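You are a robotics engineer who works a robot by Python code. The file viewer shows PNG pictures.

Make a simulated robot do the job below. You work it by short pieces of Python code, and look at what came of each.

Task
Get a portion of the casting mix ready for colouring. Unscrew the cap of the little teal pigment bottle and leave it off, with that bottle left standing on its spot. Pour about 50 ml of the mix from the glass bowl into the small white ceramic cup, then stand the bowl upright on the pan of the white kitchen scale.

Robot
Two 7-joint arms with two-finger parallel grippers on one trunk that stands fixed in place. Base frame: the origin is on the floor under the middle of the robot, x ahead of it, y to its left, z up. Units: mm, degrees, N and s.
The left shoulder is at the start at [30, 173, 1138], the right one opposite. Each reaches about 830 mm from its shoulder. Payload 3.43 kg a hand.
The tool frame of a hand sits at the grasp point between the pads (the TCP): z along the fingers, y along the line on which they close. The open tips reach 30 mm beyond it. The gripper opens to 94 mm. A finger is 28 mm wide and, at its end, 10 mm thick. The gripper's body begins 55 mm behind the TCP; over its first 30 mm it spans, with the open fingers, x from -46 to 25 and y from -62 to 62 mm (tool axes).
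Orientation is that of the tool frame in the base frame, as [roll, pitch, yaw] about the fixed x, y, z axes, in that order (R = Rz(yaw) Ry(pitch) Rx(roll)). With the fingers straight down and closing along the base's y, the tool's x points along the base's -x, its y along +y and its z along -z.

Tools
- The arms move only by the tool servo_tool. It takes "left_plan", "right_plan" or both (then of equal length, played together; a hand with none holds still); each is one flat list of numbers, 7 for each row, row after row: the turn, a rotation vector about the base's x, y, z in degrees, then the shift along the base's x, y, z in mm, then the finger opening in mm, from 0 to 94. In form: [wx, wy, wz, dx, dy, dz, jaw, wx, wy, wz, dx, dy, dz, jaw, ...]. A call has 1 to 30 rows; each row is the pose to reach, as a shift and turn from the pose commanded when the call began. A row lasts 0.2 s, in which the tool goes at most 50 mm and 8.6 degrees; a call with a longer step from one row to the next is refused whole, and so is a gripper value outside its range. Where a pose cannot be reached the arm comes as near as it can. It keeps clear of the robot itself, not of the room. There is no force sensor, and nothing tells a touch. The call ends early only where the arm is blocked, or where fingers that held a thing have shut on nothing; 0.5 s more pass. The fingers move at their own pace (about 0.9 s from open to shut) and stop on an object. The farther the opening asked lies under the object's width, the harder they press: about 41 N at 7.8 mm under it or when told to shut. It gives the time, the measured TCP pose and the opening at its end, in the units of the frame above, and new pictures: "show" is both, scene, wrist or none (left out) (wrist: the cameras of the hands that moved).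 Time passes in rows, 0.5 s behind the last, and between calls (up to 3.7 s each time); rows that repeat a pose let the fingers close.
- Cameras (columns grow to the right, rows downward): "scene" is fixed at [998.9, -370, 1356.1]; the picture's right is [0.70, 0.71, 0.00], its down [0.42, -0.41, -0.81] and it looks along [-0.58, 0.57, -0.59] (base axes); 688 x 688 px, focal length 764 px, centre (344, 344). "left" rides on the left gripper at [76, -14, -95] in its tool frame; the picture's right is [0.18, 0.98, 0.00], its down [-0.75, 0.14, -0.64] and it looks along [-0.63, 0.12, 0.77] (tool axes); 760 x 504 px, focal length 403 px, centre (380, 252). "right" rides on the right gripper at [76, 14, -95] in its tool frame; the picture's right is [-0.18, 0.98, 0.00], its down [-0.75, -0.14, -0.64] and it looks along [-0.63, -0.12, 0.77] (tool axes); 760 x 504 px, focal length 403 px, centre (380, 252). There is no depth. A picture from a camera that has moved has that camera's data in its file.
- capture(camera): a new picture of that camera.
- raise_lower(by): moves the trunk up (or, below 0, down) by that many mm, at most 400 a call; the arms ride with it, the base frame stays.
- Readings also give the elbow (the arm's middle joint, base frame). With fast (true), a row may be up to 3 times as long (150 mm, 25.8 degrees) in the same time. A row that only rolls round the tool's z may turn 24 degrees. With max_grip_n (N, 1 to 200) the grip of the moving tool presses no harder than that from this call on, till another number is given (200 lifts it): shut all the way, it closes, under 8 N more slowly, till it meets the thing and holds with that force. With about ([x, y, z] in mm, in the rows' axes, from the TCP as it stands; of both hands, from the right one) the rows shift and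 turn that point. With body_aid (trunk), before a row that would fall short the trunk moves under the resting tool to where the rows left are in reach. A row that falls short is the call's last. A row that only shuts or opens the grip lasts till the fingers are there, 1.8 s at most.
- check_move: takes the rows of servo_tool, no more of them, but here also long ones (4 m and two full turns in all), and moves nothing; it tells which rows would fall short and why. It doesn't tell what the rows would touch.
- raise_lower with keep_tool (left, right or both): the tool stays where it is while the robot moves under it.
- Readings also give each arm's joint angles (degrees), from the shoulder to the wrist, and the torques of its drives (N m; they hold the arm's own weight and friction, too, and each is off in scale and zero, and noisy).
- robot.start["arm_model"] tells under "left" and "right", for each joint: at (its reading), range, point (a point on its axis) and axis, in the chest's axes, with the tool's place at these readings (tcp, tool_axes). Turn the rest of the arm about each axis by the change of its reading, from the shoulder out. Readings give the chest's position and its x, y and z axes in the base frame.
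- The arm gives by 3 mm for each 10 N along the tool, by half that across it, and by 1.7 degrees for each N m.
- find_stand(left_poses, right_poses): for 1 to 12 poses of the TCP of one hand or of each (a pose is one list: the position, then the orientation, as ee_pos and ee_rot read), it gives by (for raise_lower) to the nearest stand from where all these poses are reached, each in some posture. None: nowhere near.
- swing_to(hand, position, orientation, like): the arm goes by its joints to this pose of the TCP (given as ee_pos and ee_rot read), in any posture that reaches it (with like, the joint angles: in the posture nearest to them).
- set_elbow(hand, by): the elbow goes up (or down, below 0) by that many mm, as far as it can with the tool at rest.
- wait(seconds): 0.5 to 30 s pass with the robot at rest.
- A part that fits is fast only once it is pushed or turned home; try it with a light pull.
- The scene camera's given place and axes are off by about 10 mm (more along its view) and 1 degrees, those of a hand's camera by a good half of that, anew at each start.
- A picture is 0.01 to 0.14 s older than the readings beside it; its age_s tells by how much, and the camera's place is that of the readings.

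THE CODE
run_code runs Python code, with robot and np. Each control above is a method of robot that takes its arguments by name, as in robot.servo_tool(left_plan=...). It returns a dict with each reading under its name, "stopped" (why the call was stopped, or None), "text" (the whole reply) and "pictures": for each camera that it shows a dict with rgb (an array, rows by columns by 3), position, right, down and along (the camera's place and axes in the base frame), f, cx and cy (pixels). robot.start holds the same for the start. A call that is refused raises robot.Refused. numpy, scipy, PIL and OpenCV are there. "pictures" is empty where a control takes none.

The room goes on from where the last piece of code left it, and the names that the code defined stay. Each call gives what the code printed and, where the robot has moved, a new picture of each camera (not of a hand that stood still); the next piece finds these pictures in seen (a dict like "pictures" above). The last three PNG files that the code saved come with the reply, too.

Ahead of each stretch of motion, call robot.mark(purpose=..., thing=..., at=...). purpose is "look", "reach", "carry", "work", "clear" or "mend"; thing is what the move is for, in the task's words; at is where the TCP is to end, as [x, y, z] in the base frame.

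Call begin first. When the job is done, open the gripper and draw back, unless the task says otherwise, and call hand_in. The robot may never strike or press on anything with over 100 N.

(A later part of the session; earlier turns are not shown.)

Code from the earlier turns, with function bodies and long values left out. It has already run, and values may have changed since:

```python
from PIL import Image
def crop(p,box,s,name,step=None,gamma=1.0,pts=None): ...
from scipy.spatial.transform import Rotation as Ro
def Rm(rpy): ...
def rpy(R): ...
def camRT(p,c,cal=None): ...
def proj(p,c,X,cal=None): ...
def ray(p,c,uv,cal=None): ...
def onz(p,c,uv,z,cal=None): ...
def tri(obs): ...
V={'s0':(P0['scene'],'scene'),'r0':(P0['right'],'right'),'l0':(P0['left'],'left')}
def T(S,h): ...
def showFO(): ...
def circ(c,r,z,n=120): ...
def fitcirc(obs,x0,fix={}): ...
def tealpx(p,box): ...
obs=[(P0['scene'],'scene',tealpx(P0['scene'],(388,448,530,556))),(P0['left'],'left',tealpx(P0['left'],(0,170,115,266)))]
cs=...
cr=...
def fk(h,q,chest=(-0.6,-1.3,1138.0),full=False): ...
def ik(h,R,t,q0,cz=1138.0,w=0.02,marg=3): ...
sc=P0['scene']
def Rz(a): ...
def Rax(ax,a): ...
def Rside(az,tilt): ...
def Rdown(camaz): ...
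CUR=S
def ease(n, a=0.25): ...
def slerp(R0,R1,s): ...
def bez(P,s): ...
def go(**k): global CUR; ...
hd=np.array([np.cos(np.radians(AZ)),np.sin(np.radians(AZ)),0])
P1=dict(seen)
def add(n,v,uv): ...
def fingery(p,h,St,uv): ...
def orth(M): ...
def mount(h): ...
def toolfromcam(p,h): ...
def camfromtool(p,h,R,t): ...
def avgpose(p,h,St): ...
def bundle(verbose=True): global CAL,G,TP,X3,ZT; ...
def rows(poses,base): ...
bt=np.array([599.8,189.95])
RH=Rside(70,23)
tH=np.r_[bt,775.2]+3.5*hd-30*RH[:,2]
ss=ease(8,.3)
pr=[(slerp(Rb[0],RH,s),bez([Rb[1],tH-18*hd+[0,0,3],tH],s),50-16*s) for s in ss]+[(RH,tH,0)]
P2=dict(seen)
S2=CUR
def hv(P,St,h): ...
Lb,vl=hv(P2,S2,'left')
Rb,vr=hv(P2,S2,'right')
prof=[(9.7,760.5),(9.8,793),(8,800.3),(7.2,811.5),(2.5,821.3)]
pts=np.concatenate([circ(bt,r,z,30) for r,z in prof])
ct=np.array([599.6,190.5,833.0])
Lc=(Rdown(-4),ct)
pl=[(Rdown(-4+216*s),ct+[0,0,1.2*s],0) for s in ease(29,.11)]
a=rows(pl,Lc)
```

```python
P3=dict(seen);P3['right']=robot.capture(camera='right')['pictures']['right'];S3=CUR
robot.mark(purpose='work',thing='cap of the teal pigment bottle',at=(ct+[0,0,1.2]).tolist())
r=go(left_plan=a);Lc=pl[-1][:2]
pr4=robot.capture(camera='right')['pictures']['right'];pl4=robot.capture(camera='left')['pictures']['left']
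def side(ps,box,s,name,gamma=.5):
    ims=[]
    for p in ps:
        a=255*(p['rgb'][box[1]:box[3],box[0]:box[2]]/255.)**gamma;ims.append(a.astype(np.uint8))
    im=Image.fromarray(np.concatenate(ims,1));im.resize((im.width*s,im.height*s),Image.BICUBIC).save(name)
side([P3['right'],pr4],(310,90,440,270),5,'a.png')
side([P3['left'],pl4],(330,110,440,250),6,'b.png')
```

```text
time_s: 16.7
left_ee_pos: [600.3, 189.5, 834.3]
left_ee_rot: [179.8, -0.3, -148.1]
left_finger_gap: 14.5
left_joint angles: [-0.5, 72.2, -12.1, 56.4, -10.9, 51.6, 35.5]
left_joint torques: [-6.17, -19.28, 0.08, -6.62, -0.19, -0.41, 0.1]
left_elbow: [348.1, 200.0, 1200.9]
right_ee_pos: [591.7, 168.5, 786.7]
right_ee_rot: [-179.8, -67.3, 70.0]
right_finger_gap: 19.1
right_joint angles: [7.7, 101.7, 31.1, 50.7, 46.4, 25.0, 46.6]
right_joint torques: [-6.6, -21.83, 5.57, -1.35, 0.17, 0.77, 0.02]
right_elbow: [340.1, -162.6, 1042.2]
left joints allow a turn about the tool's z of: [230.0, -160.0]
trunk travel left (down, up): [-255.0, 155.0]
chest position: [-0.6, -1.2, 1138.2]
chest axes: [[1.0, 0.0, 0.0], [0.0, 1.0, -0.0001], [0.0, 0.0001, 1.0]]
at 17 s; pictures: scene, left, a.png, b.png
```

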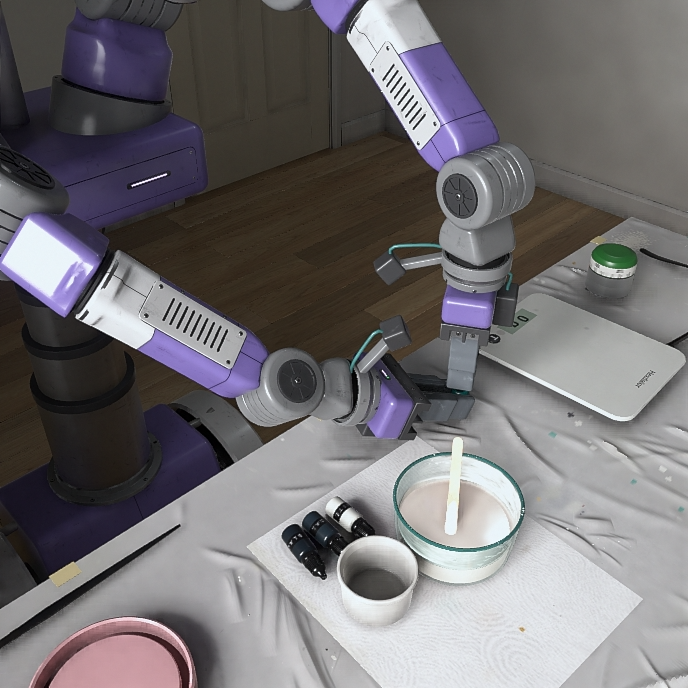

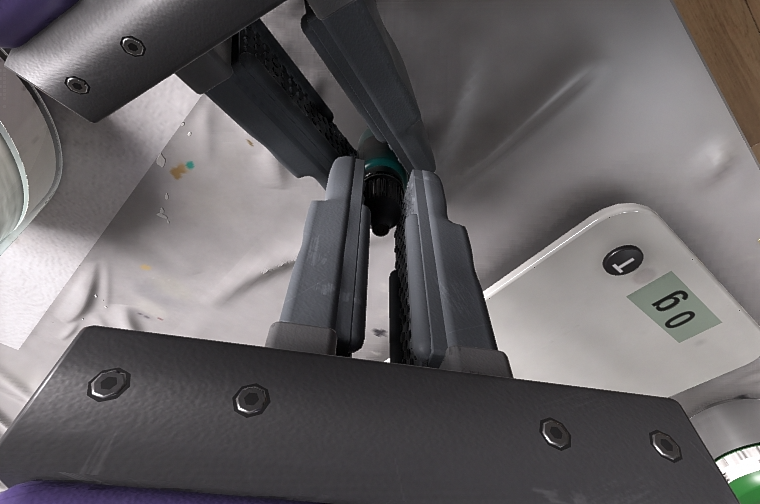

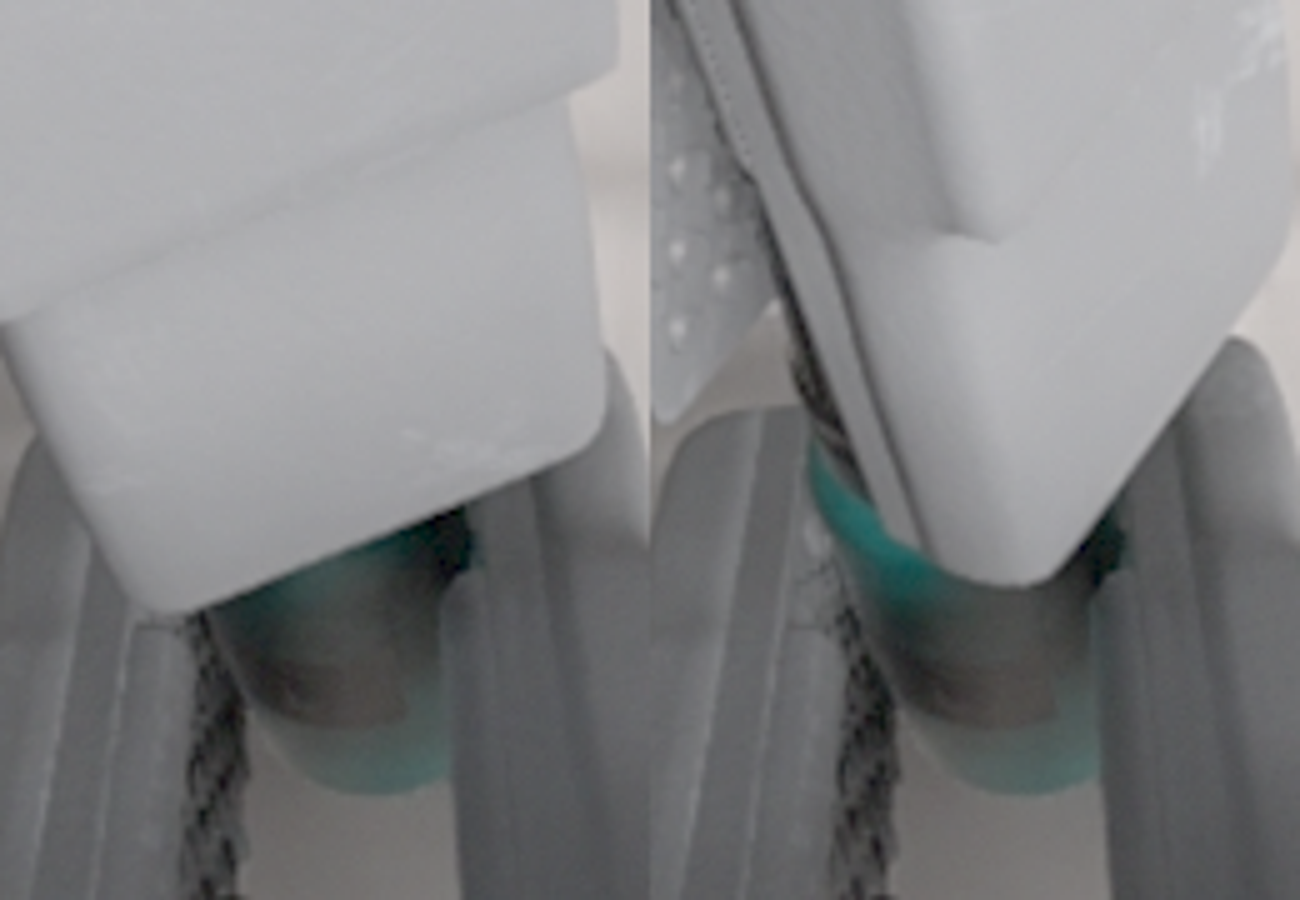

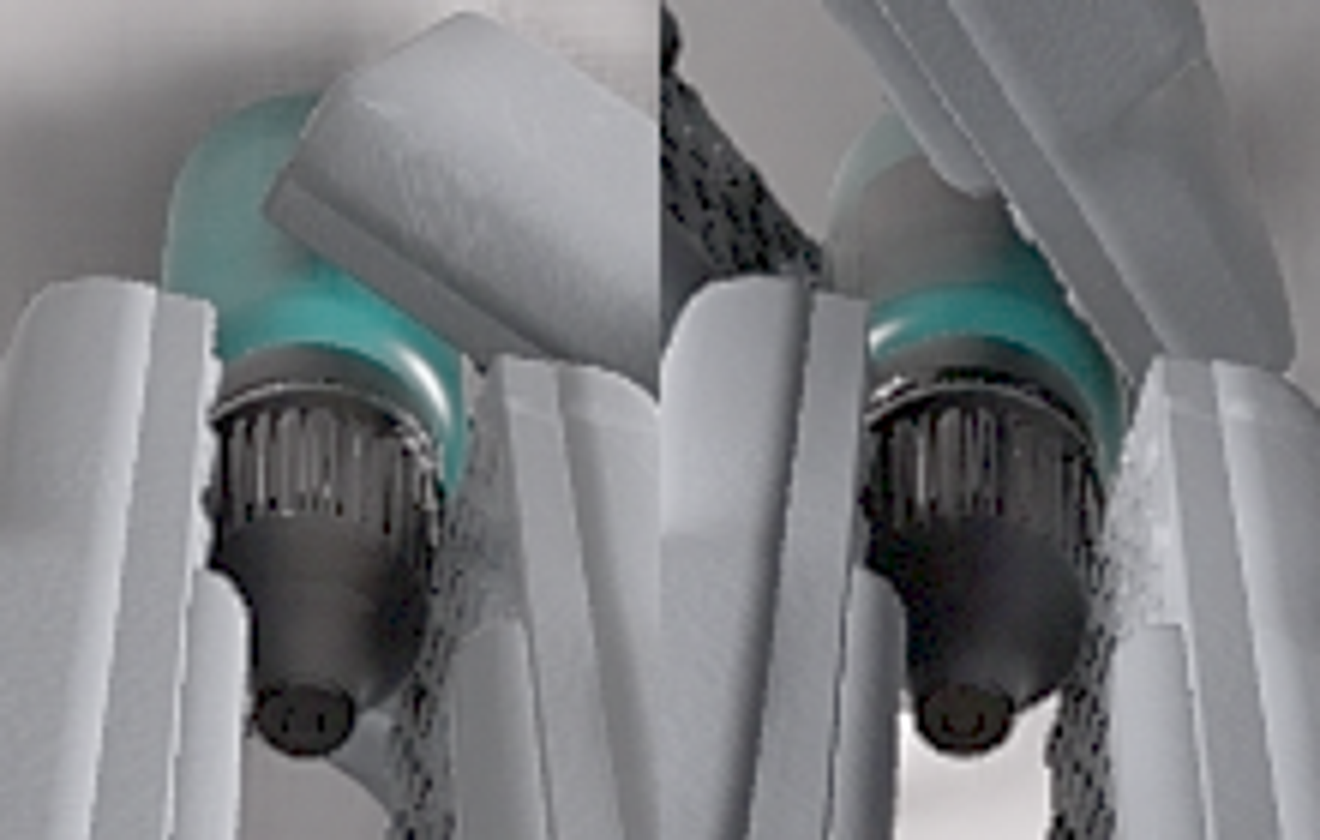

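```python
def rewind(a0,a1,t):
    global Lc
    up=t+[0,0,1.5]
    pl=[(Rdown(a0),t,24),(Rdown(a0),up,24)]+[(Rdown(a0+(a1-a0)*s),up,24) for s in ease(13,.25)]+[(Rdown(a1),t,24),(Rdown(a1),t,0)]
    r=go(left_plan=rows(pl,Lc));Lc=pl[-1][:2];return r
robot.mark(purpose='work',thing='cap of the teal pigment bottle',at=(Lc[1]+[0,0,1.5]).tolist())
r=rewind(212,-4,Lc[1])
if not r['stopped'] and 13<r['left_finger_gap']<16:
    pl=[(Rdown(-4+216*s),Lc[1]+[0,0,1.6*s],0) for s in ease(29,.11)]
    r=go(left_plan=rows(pl,Lc));Lc=pl[-1][:2]
pr5=robot.capture(camera='right')['pictures']['right'];pl5=robot.capture(camera='left')['pictures']['left']
side([pr4,pr5],(310,90,440,270),5,'a.png')
side([pl4,pl5],(330,110,440,250),6,'b.png')
```

```text
rows 17 max step [22.2  1.5]
time_s: 21.4
left_ee_pos: [600.4, 189.4, 834.3]
left_ee_rot: [-179.7, -0.1, -4.2]
left_finger_gap: 14.6
left_joint angles: [15.5, 73.6, 23.5, 56.8, -51.4, 59.8, -162.7]
left_joint torques: [-6.35, -18.6, 3.78, -3.75, -0.04, 0.08, 0.11]
left_elbow: [341.4, 263.8, 1170.9]
right_ee_pos: [591.4, 168.2, 786.7]
right_ee_rot: [179.9, -67.4, 70.2]
right_finger_gap: 19.1
right_joint angles: [7.7, 101.7, 31.1, 50.8, 46.4, 25.0, 46.5]
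right_joint torques: [-6.35, -22.71, 6.67, -1.74, 0.25, 0.56, -0.03]
right_elbow: [340.1, -162.6, 1042.2]
left joints allow a turn about the tool's z of: [10.0, -360.0]
trunk travel left (down, up): [-255.0, 155.0]
chest position: [-0.6, -1.3, 1138.2]
chest axes: [[1.0, 0.0, 0.0], [0.0, 1.0, 0.0], [0.0, 0.0, 1.0]]
rows 29 max step [8.4 0.1]
time_s: 27.5
left_ee_pos: [600.1, 189.7, 836.3]
left_ee_rot: [-179.9, -0.4, -148.2]
left_finger_gap: 14.6
left_joint angles: [-0.2, 71.9, -11.4, 56.6, -11.4, 51.5, 35.6]
left_joint torques: [-6.57, -20.1, 0.83, -6.34, -0.13, -0.6, 0.1]
left_elbow: [345.5, 202.2, 1195.2]
right_ee_pos: [591.9, 168.5, 787.1]
right_ee_rot: [-179.8, -67.4, 69.8]
right_finger_gap: 19.1
right_joint angles: [7.7, 101.6, 31.1, 50.7, 46.5, 25.0, 46.6]
right_joint torques: [-6.44, -20.26, 4.78, -1.14, 0.04, 0.63, 0.05]
right_elbow: [339.3, -161.2, 1040.8]
left joints allow a turn about the tool's z of: [230.0, -160.0]
trunk travel left (down, up): [-255.0, 155.0]
chest position: [-0.5, -1.2, 1138.1]
chest axes: [[1.0, 0.0, -0.0001], [0.0, 1.0, -0.0001], [0.0001, 0.0001, 1.0]]
at 28 s; pictures: scene, a.png, b.png
```

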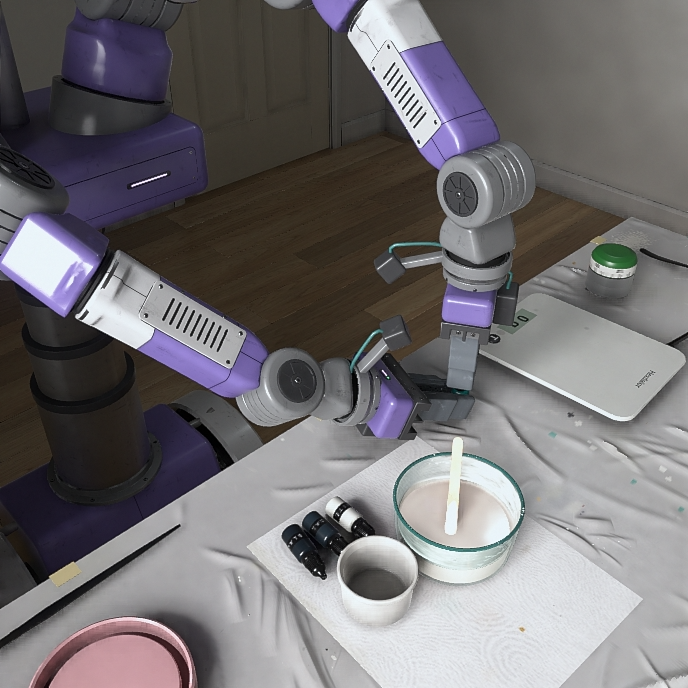

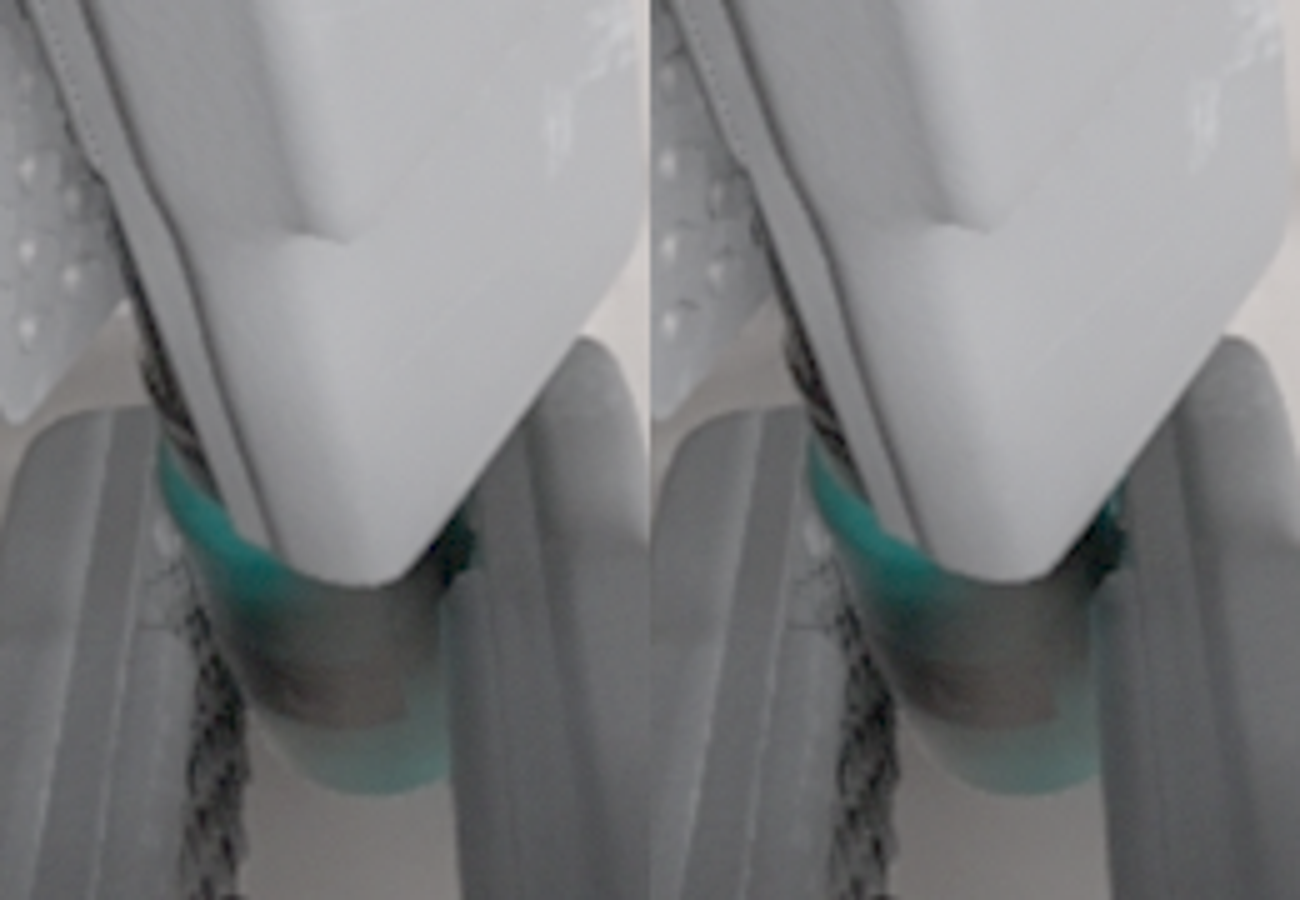

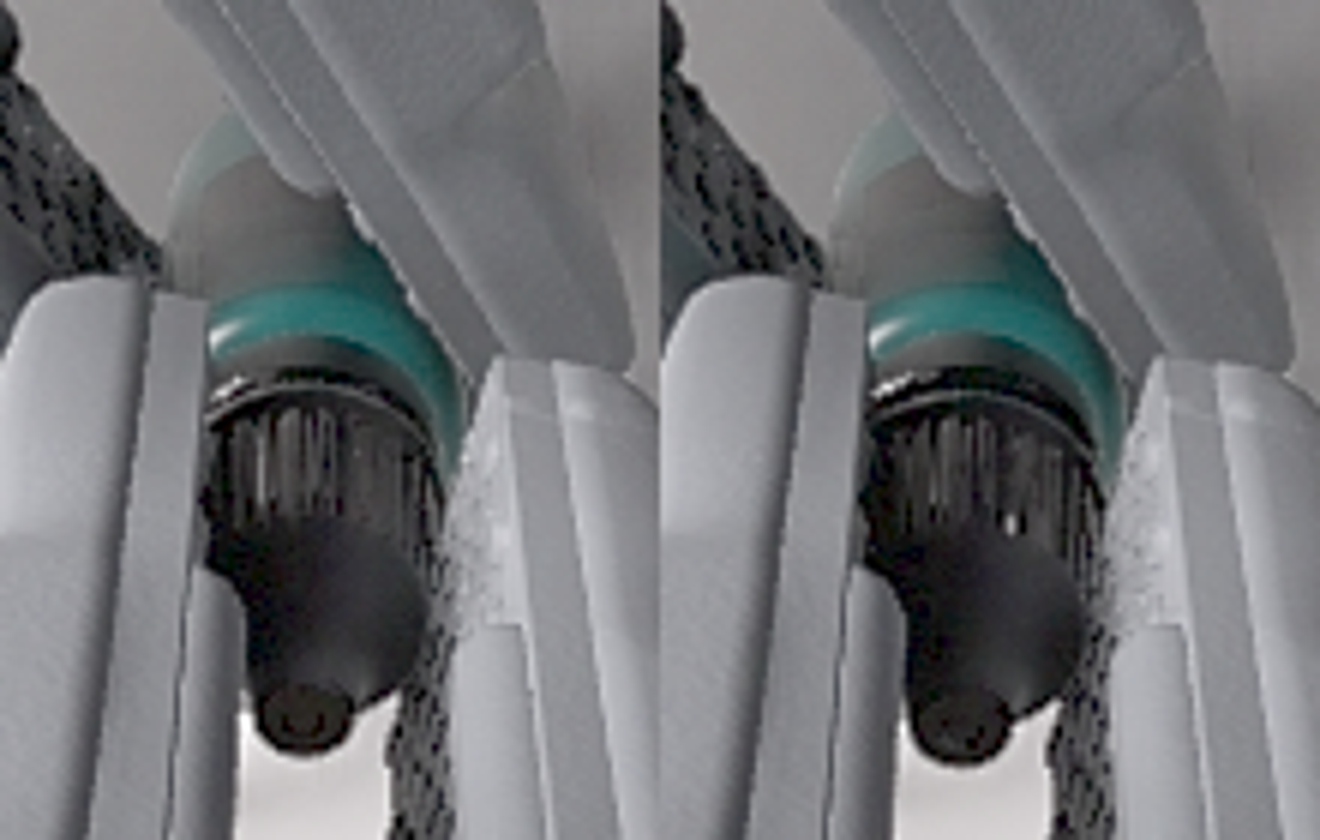

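```python
pl=[(Lc[0],Lc[1]+[0,0,d],0) for d in (1,2,3)]
robot.mark(purpose='work',thing='cap of the teal pigment bottle',at=pl[-1][1].tolist())
r=go(left_plan=rows(pl,Lc));Lc=pl[-1][:2]
pr6=robot.capture(camera='right')['pictures']['right'];pl6=robot.capture(camera='left')['pictures']['left']
side([pr5,pr6],(310,90,440,270),5,'a.png')
side([pl5,pl6],(330,110,440,250),6,'b.png')
import cv2
def shift(p,q,box):
    g=lambda p:cv2.GaussianBlur(p['rgb'][box[1]:box[3],box[0]:box[2]].mean(2).astype(np.float32),(0,0),1)
    W=np.eye(2,3,dtype=np.float32);cv2.findTransformECC(g(p),g(q),W,cv2.MOTION_TRANSLATION);return W[:,2]
for p,q in [(pr4,pr5),(pr5,pr6)]: print('table in right cam',shift(p,q,(610,230,730,320)),'left finger in right cam',shift(p,q,(300,90,400,160)))
```

```text
rows 3 max step [0. 1.]
time_s: 28.3
left_ee_pos: [600.4, 189.4, 837.3]
left_ee_rot: [180.0, -0.4, -148.3]
left_finger_gap: 14.6
left_joint angles: [-0.3, 71.7, -11.4, 56.7, -11.5, 51.7, 35.6]
left_joint torques: [-7.44, -22.56, 0.94, -6.94, -0.13, -0.47, 0.02]
left_elbow: [346.7, 201.6, 1202.9]
right_ee_pos: [592.5, 168.5, 786.9]
right_ee_rot: [-179.9, -67.7, 70.1]
right_finger_gap: 19.1
right_joint angles: [7.8, 101.6, 31.3, 50.8, 46.5, 25.0, 46.4]
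right_joint torques: [-5.34, -19.16, 3.72, -0.56, -0.1, 0.26, -0.05]
right_elbow: [339.3, -161.2, 1040.8]
left joints allow a turn about the tool's z of: [230.0, -160.0]
trunk travel left (down, up): [-255.0, 155.0]
chest position: [-0.5, -1.3, 1138.1]
chest axes: [[1.0, 0.0, -0.0001], [0.0, 1.0, 0.0], [0.0001, 0.0, 1.0]]
table in right cam [-1.09  0.82] left finger in right cam [-1.48 -1.26]
table in right cam [-2.25  2.15] left finger in right cam [-0.01 -0.25]
at 28 s; pictures: scene, a.png, b.png
```

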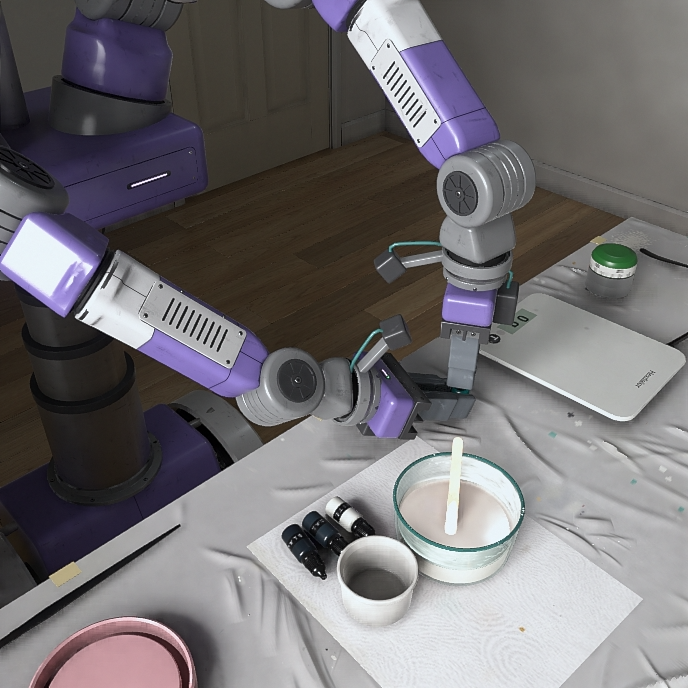

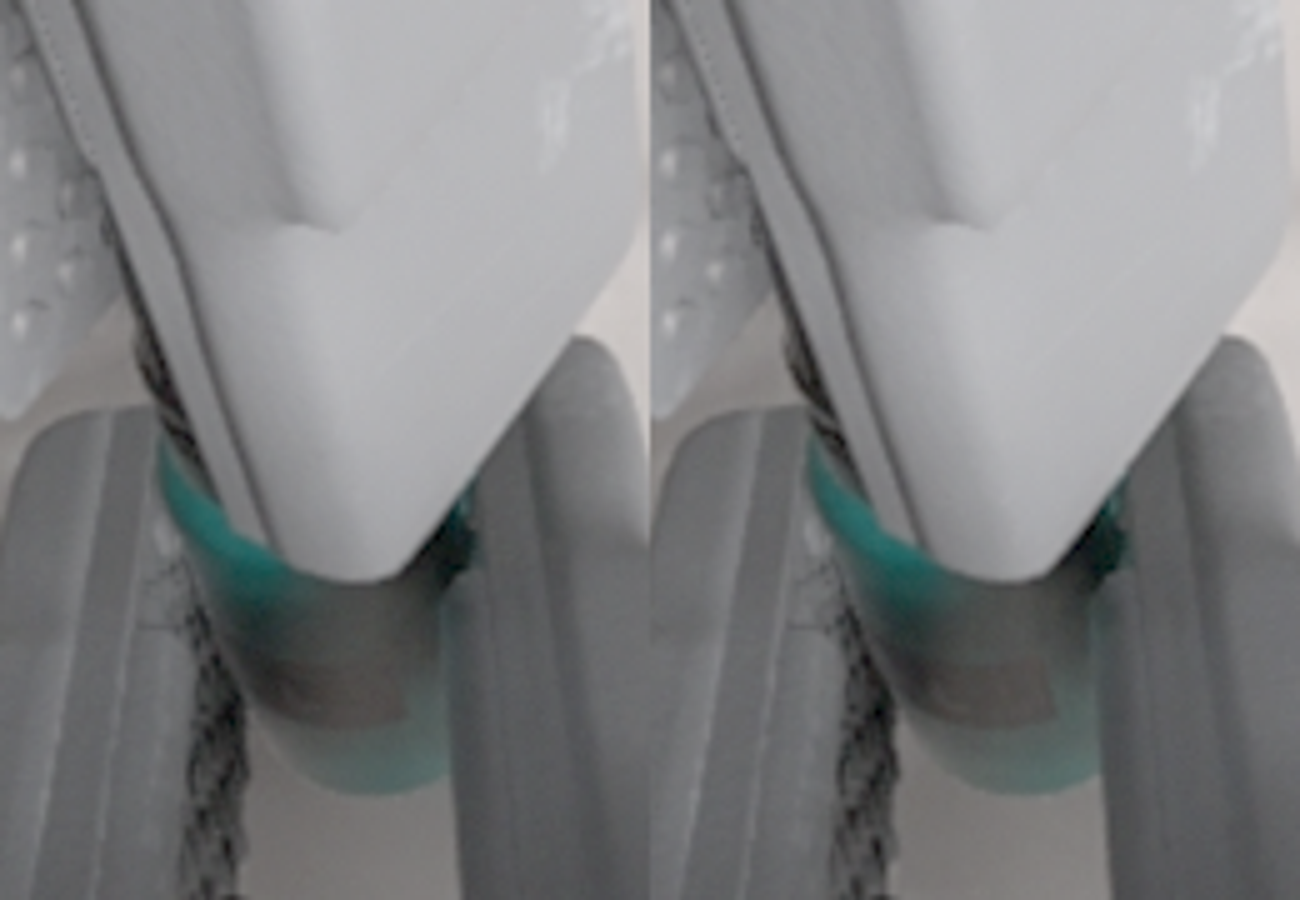

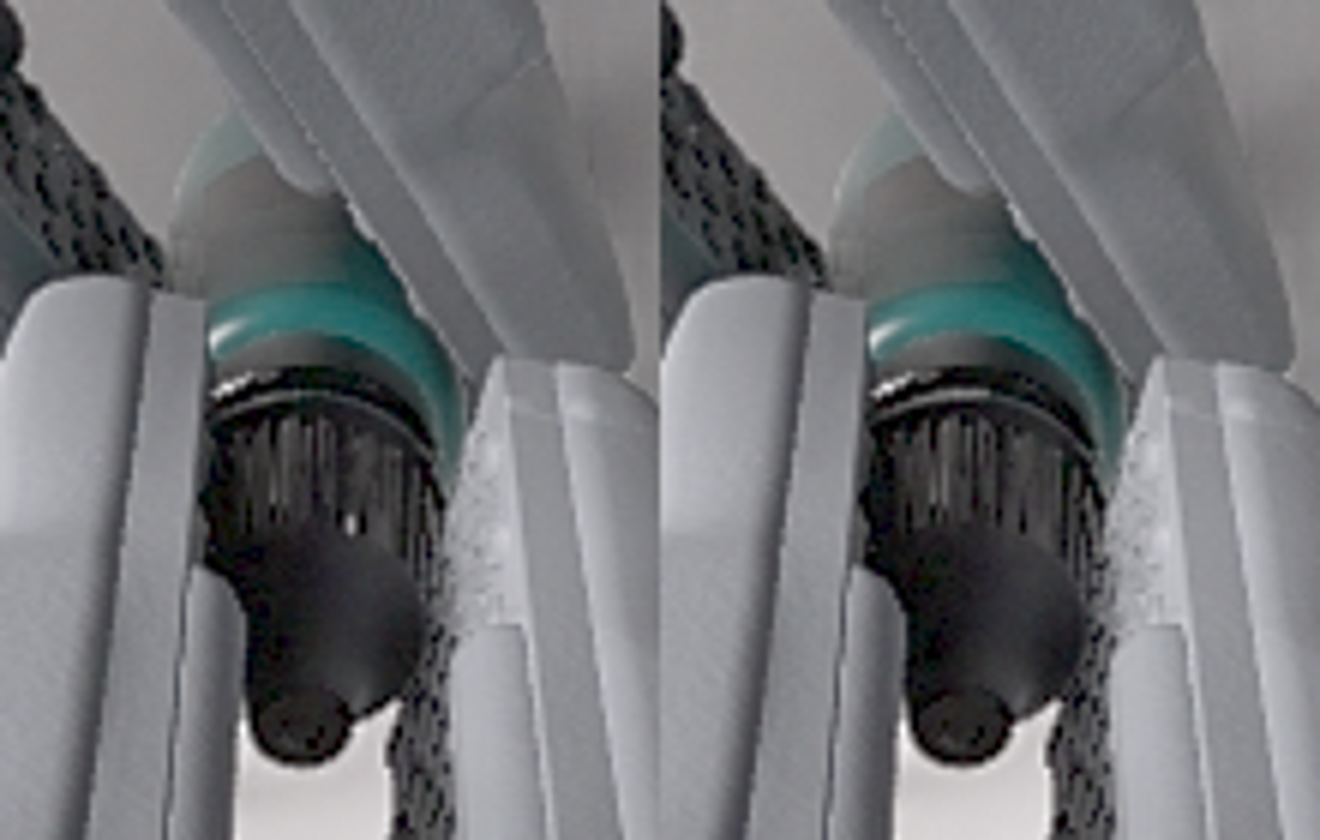

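```python
robot.mark(purpose='work',thing='cap of the teal pigment bottle',at=[*ct[:2],838.5])
r=rewind(212,-4,np.r_[ct[:2],835.0])
if not r['stopped'] and 13<r['left_finger_gap']<16:
    pl=[(Rdown(-4+216*s),Lc[1]+[0,0,1.1*s+2.4*max(0,(s-.8)/.2)],0) for s in ease(29,.11)]
    r=go(left_plan=rows(pl,Lc));Lc=pl[-1][:2]
pr7=robot.capture(camera='right')['pictures']['right'];pl7=robot.capture(camera='left')['pictures']['left']
side([pr5,pr7],(310,90,440,270),5,'a.png')
side([pl5,pl7],(330,110,440,250),6,'b.png')
for p,q in [(pr4,pr7),(pr5,pr7)]: print('table in right cam',shift(p,q,(610,230,730,320)),'left finger in right cam',shift(p,q,(300,90,400,160)))
```

```text
rows 17 max step [22.2  3.8]
time_s: 32.4
left_ee_pos: [600.8, 190.5, 835.0]
left_ee_rot: [-179.9, 0.1, -4.2]
left_finger_gap: 14.1
left_joint angles: [15.7, 73.5, 23.9, 56.9, -51.6, 60.0, -162.8]
left_joint torques: [-5.96, -18.62, 3.84, -4.34, -0.07, 0.16, 0.01]
left_elbow: [339.4, 262.5, 1169.0]
right_ee_pos: [591.9, 168.7, 786.3]
right_ee_rot: [179.9, -67.4, 70.2]
right_finger_gap: 19.1
right_joint angles: [7.7, 101.6, 31.1, 50.8, 46.4, 24.9, 46.5]
right_joint torques: [-5.93, -22.8, 6.28, -1.98, 0.23, 0.47, 0.02]
right_elbow: [339.7, -164.9, 1041.5]
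left joints allow a turn about the tool's z of: [10.0, -360.0]
trunk travel left (down, up): [-255.0, 155.0]
chest position: [-0.6, -1.3, 1138.1]
chest axes: [[1.0, 0.0, 0.0], [0.0, 1.0, 0.0], [0.0, 0.0, 1.0]]
rows 29 max step [8.4 0.5]
time_s: 38.5
left_ee_pos: [599.8, 190.1, 839.2]
left_ee_rot: [-180.0, -0.2, -148.3]
left_finger_gap: 14.0
left_joint angles: [-0.3, 71.3, -11.1, 57.1, -12.0, 51.6, 36.1]
left_joint torques: [-7.1, -18.91, 1.14, -5.63, 0.13, -0.06, 0.11]
left_elbow: [349.4, 202.1, 1200.2]
right_ee_pos: [591.9, 168.5, 786.3]
right_ee_rot: [-180.0, -67.4, 70.1]
right_finger_gap: 19.1
right_joint angles: [7.8, 101.5, 31.2, 51.0, 46.5, 24.9, 46.4]
right_joint torques: [-6.32, -22.88, 6.34, -1.43, 0.21, 0.67, -0.05]
right_elbow: [340.5, -165.6, 1040.7]
left joints allow a turn about the tool's z of: [230.0, -160.0]
trunk travel left (down, up): [-255.0, 155.0]
chest position: [0.6, 0.9, 1137.4]
chest axes: [[1.0, 0.0, 0.0001], [0.0, 1.0, -0.0001], [-0.0001, 0.0001, 1.0]]
table in right cam [-0.12 -0.77] left finger in right cam [ 0.26 -4.74]
table in right cam [ 1.03 -1.6 ] left finger in right cam [ -0.88 -11.48]
at 38 s; pictures: scene, a.png, b.png
```

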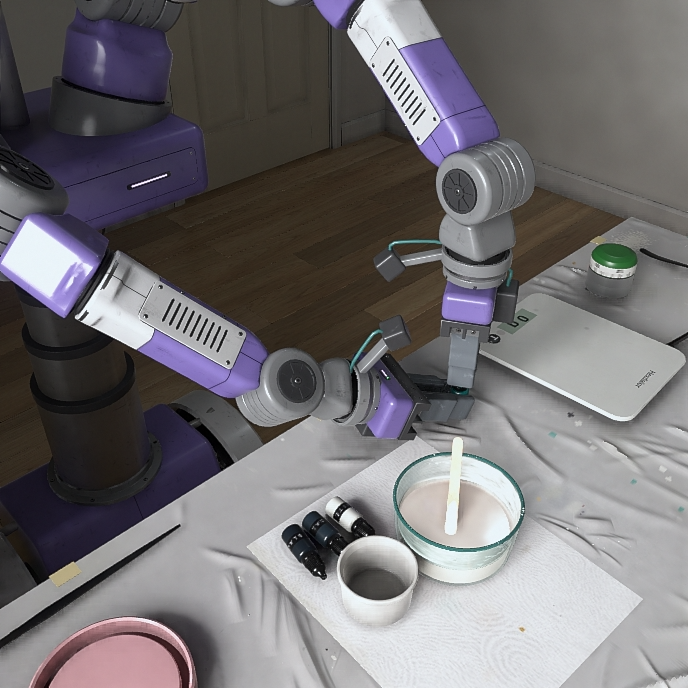

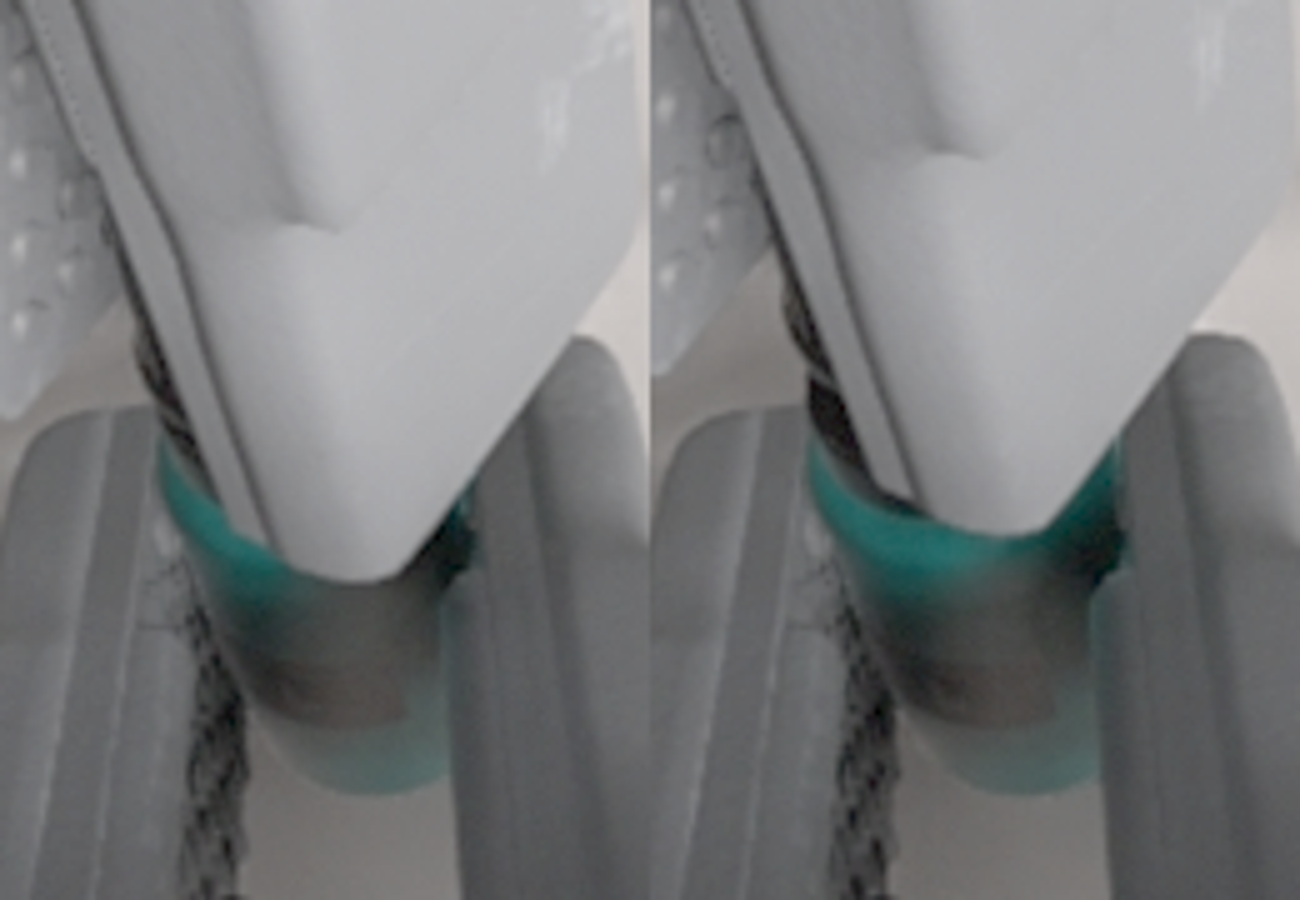

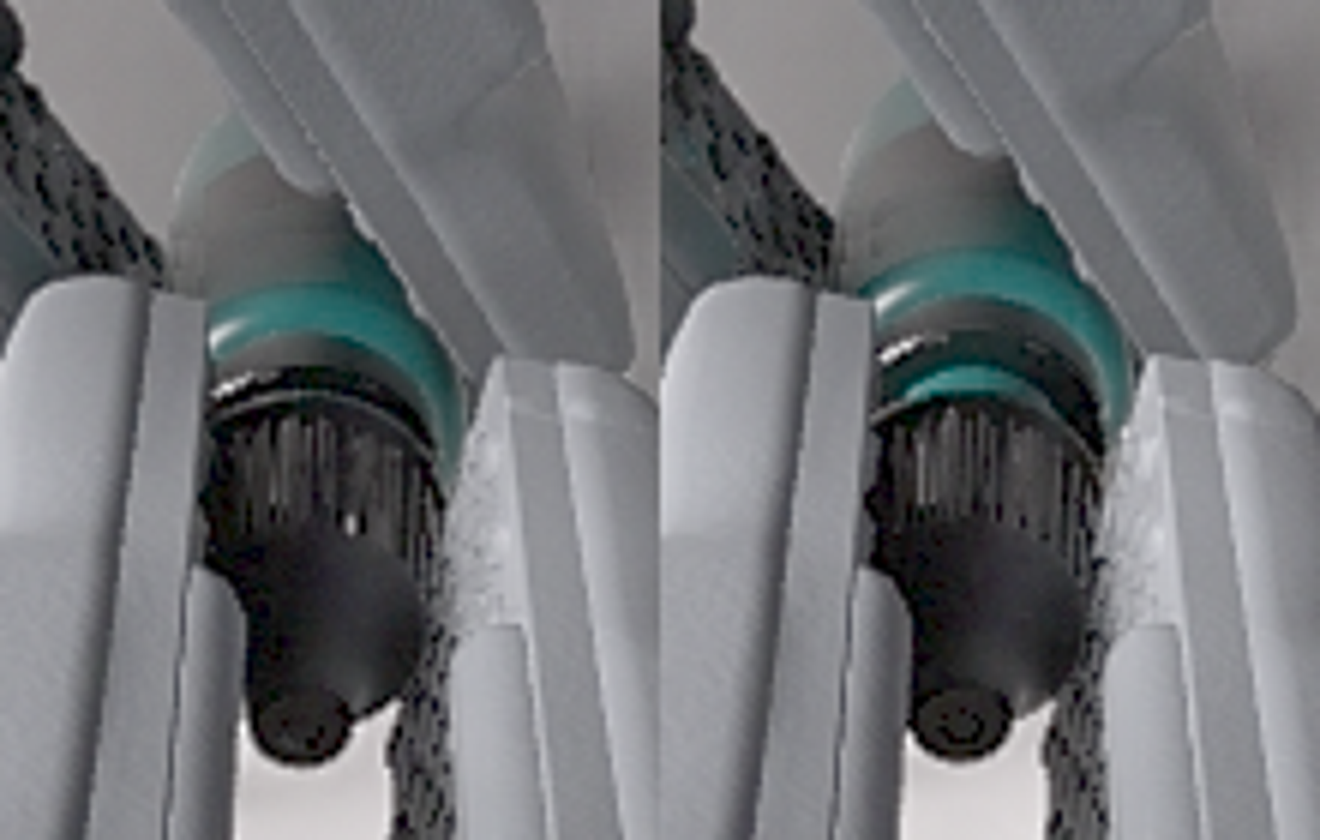

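```python
def polypath(pts,n,a=.25,smooth=12):
    pts=np.array(pts,float);d=np.r_[0,np.cumsum(np.linalg.norm(np.diff(pts,axis=0),axis=1))]
    u=np.linspace(0,d[-1],int(d[-1])+2);q=np.stack([np.interp(u,d,pts[:,i]) for i in range(3)],-1)
    k=int(smooth);ext=np.concatenate([2*q[0]-q[k:0:-1],q,2*q[-1]-q[-2:-k-2:-1]])
    q=np.stack([np.convolve(ext[:,i],np.ones(2*k+1)/(2*k+1),'valid') for i in range(3)],-1)
    ss=ease(n,a);return [(s,np.array([np.interp(s*d[-1],u,q[:,i]) for i in range(3)])) for s in ss]
capxy=np.array([560,236.])
path=polypath([Lc[1],np.r_[ct[:2],872],np.r_[capxy,866],np.r_[capxy,797]],18,.3)
pl=[(Lc[0],t,0) for s,t in path]+[(Lc[0],np.r_[capxy,z],0) for z in (794.5,792.7,791.8)]
a=rows(pl,Lc);c=robot.check_move(left_plan=a)['text'];print(c)
if c.startswith('every'):
    robot.mark(purpose='carry',thing='cap of the teal pigment bottle',at=pl[-1][1].tolist())
    r=go(left_plan=a);Lc=pl[-1][:2]
pl8=robot.capture(camera='left')['pictures']['left'];pr8=robot.capture(camera='right')['pictures']['right']
side([pl7,pl8],(330,110,440,250),6,'b.png')
crop(pr8,(0,0,760,504),1.5,'a.png',gamma=.7)
```

```text
rows 21 max step [ 0.  12.9]
every row is in reach
time_s: 42.7
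left_ee_pos: [560.7, 235.3, 794.2]
left_ee_rot: [-179.9, -0.1, -148.3]
left_finger_gap: 14.0
left_joint angles: [4.6, 69.3, -12.2, 68.5, -12.8, 40.4, 32.6]
left_joint torques: [-5.53, -16.81, 0.88, -4.54, -0.03, 0.01, -0.01]
left_elbow: [342.2, 231.8, 1205.1]
right_ee_pos: [591.8, 168.5, 786.4]
right_ee_rot: [179.9, -67.4, 70.1]
right_finger_gap: 19.1
right_joint angles: [7.8, 101.5, 31.2, 51.1, 46.4, 24.8, 46.4]
right_joint torques: [-6.39, -22.99, 6.23, -2.33, 0.22, 0.63, 0.12]
right_elbow: [340.5, -165.6, 1040.7]
left joints allow a turn about the tool's z of: [230.0, -170.0]
trunk travel left (down, up): [-255.0, 155.0]
chest position: [0.5, 0.7, 1137.5]
chest axes: [[1.0, 0.0, 0.0002], [0.0, 1.0, 0.0001], [-0.0002, -0.0001, 1.0]]
at 43 s; pictures: scene, left, b.png, a.png
```

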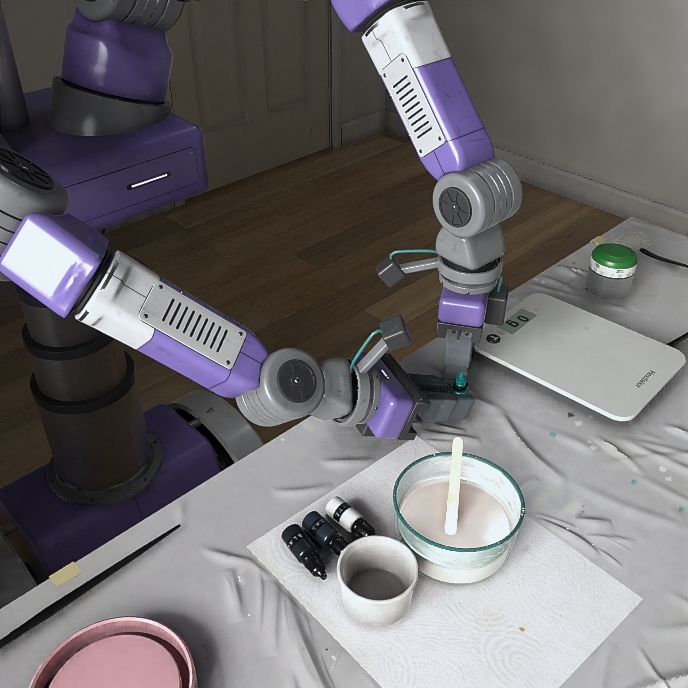

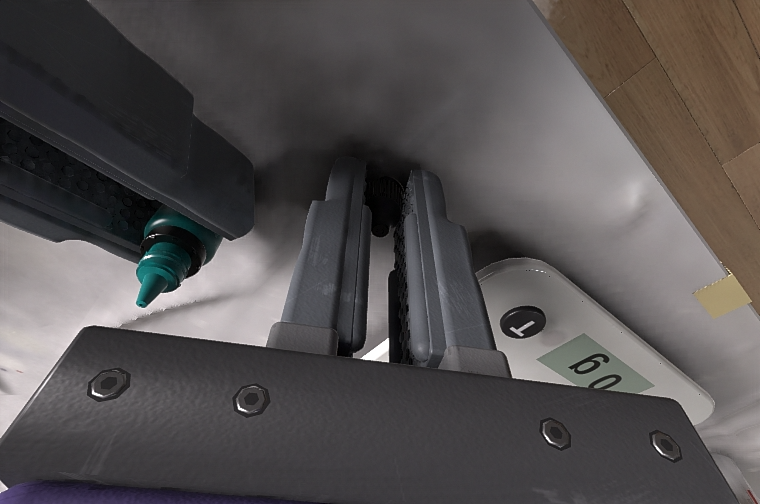

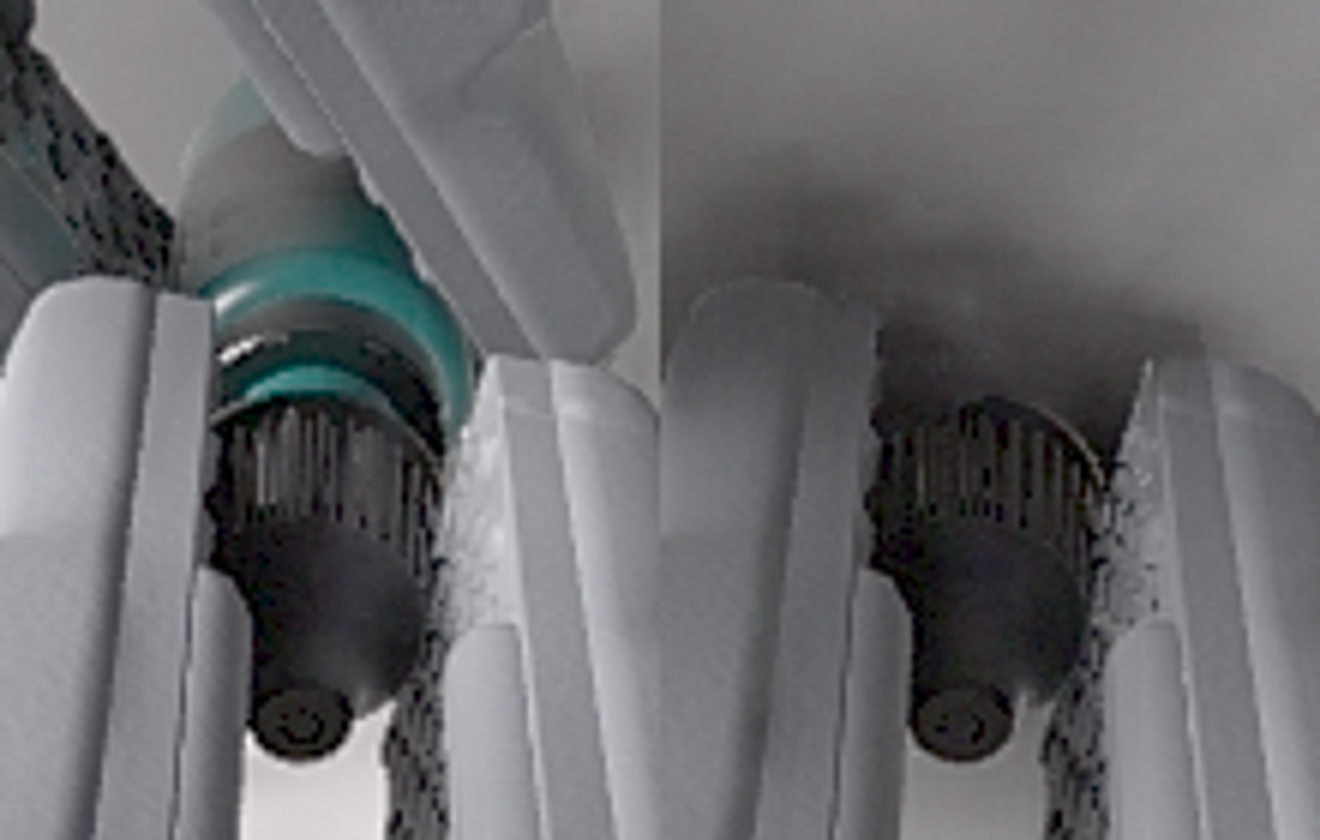

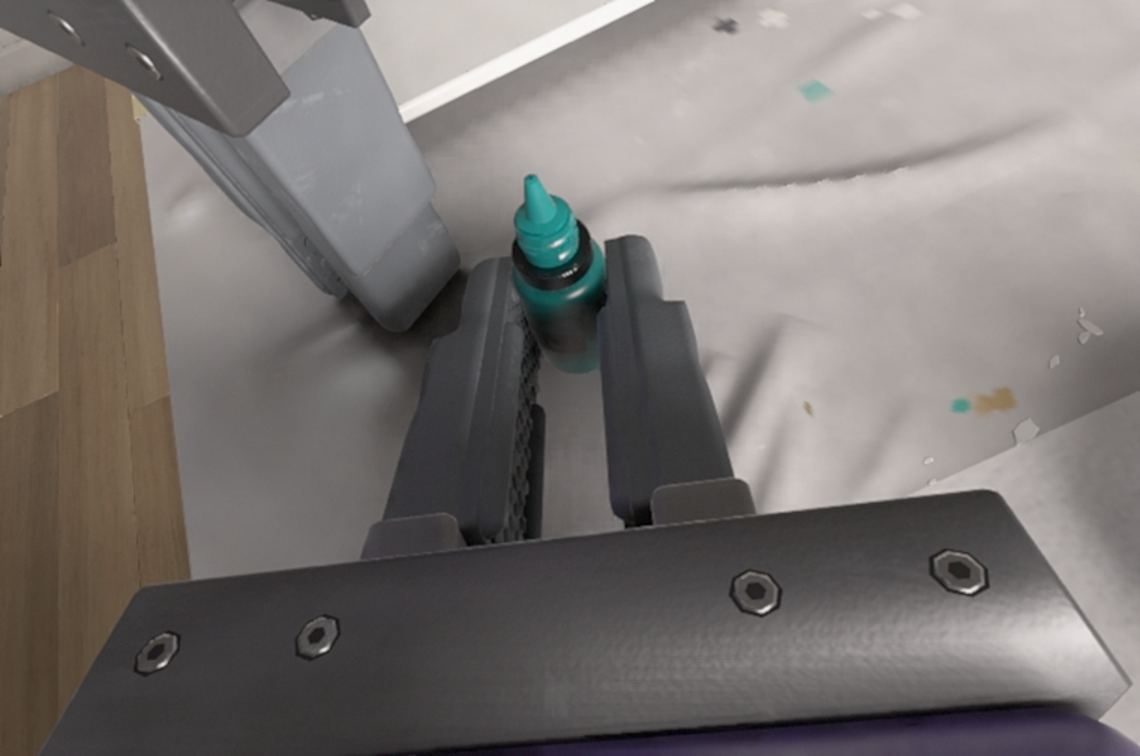

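```python
cl=np.array([(8,335),(80,290),(170,265),(300,281),(450,328),(560,390),(700,500),(770,610),(20,545),(110,660),(250,770),(400,832),(540,855)])/7+(0,140)
crb=np.array([(750,350),(680,415),(620,500),(595,600),(620,700),(700,780),(800,815),(890,818)])/8+(420,170)
bowl,e=fitcirc([(sc,'scene',obs[0][2][::12]),(*V['l0'],np.repeat(cl,3,0)),(*V['r0'],np.repeat(crb,3,0))],[700,50,820,58]);print(bowl,e)
cup,e=fitcirc([(sc,'scene',cs),(*V['r0'],cr)],[700,-50,810,34]);print(cup,e)
print('stick top',tri([(sc,'scene',(457.8,437.5)),(*V['l0'],(93,203)),(*V['l1'],(667,49))]))
pts=np.concatenate([circ(bowl,bowl[3]+1.5,bowl[2]),circ(bowl,bowl[3]-1.5,bowl[2]),circ(bowl,54,788),circ(bowl,53,764)])
crop(P1['left'],(610,0,760,140),7,'a.png',10,pts=proj(*V['l1'],pts),gamma=1.5)
crop(P1['right'],(660,180,760,430),4,'b.png',10,pts=proj(*V['r1'],pts),gamma=1)
scs=[robot.capture(camera='scene')['pictures']['scene'] for i in range(6)]
scm=dict(scs[0]);scm['rgb']=np.mean([p['rgb'] for p in scs],0)
print(np.std(scs[0]['rgb'].astype(float)-scs[1]['rgb']))
crop(scm,(320,420,550,650),5,'c.png',10,pts=proj(sc,'scene',pts),gamma=2)
```

```text
[717.48  39.1  819.54  57.95] 0.8622398614753419
[709.86 -58.07 801.49  34.35] 0.6392753284565592
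stick top (array([671.48,  93.52, 828.92]), [array([ 0.3, -0.2]), array([-0.3, -0.5]), array([ 0.8, -0.9])])
1.0829562478798296
at 43 s; pictures: a.png, b.png, c.png
```

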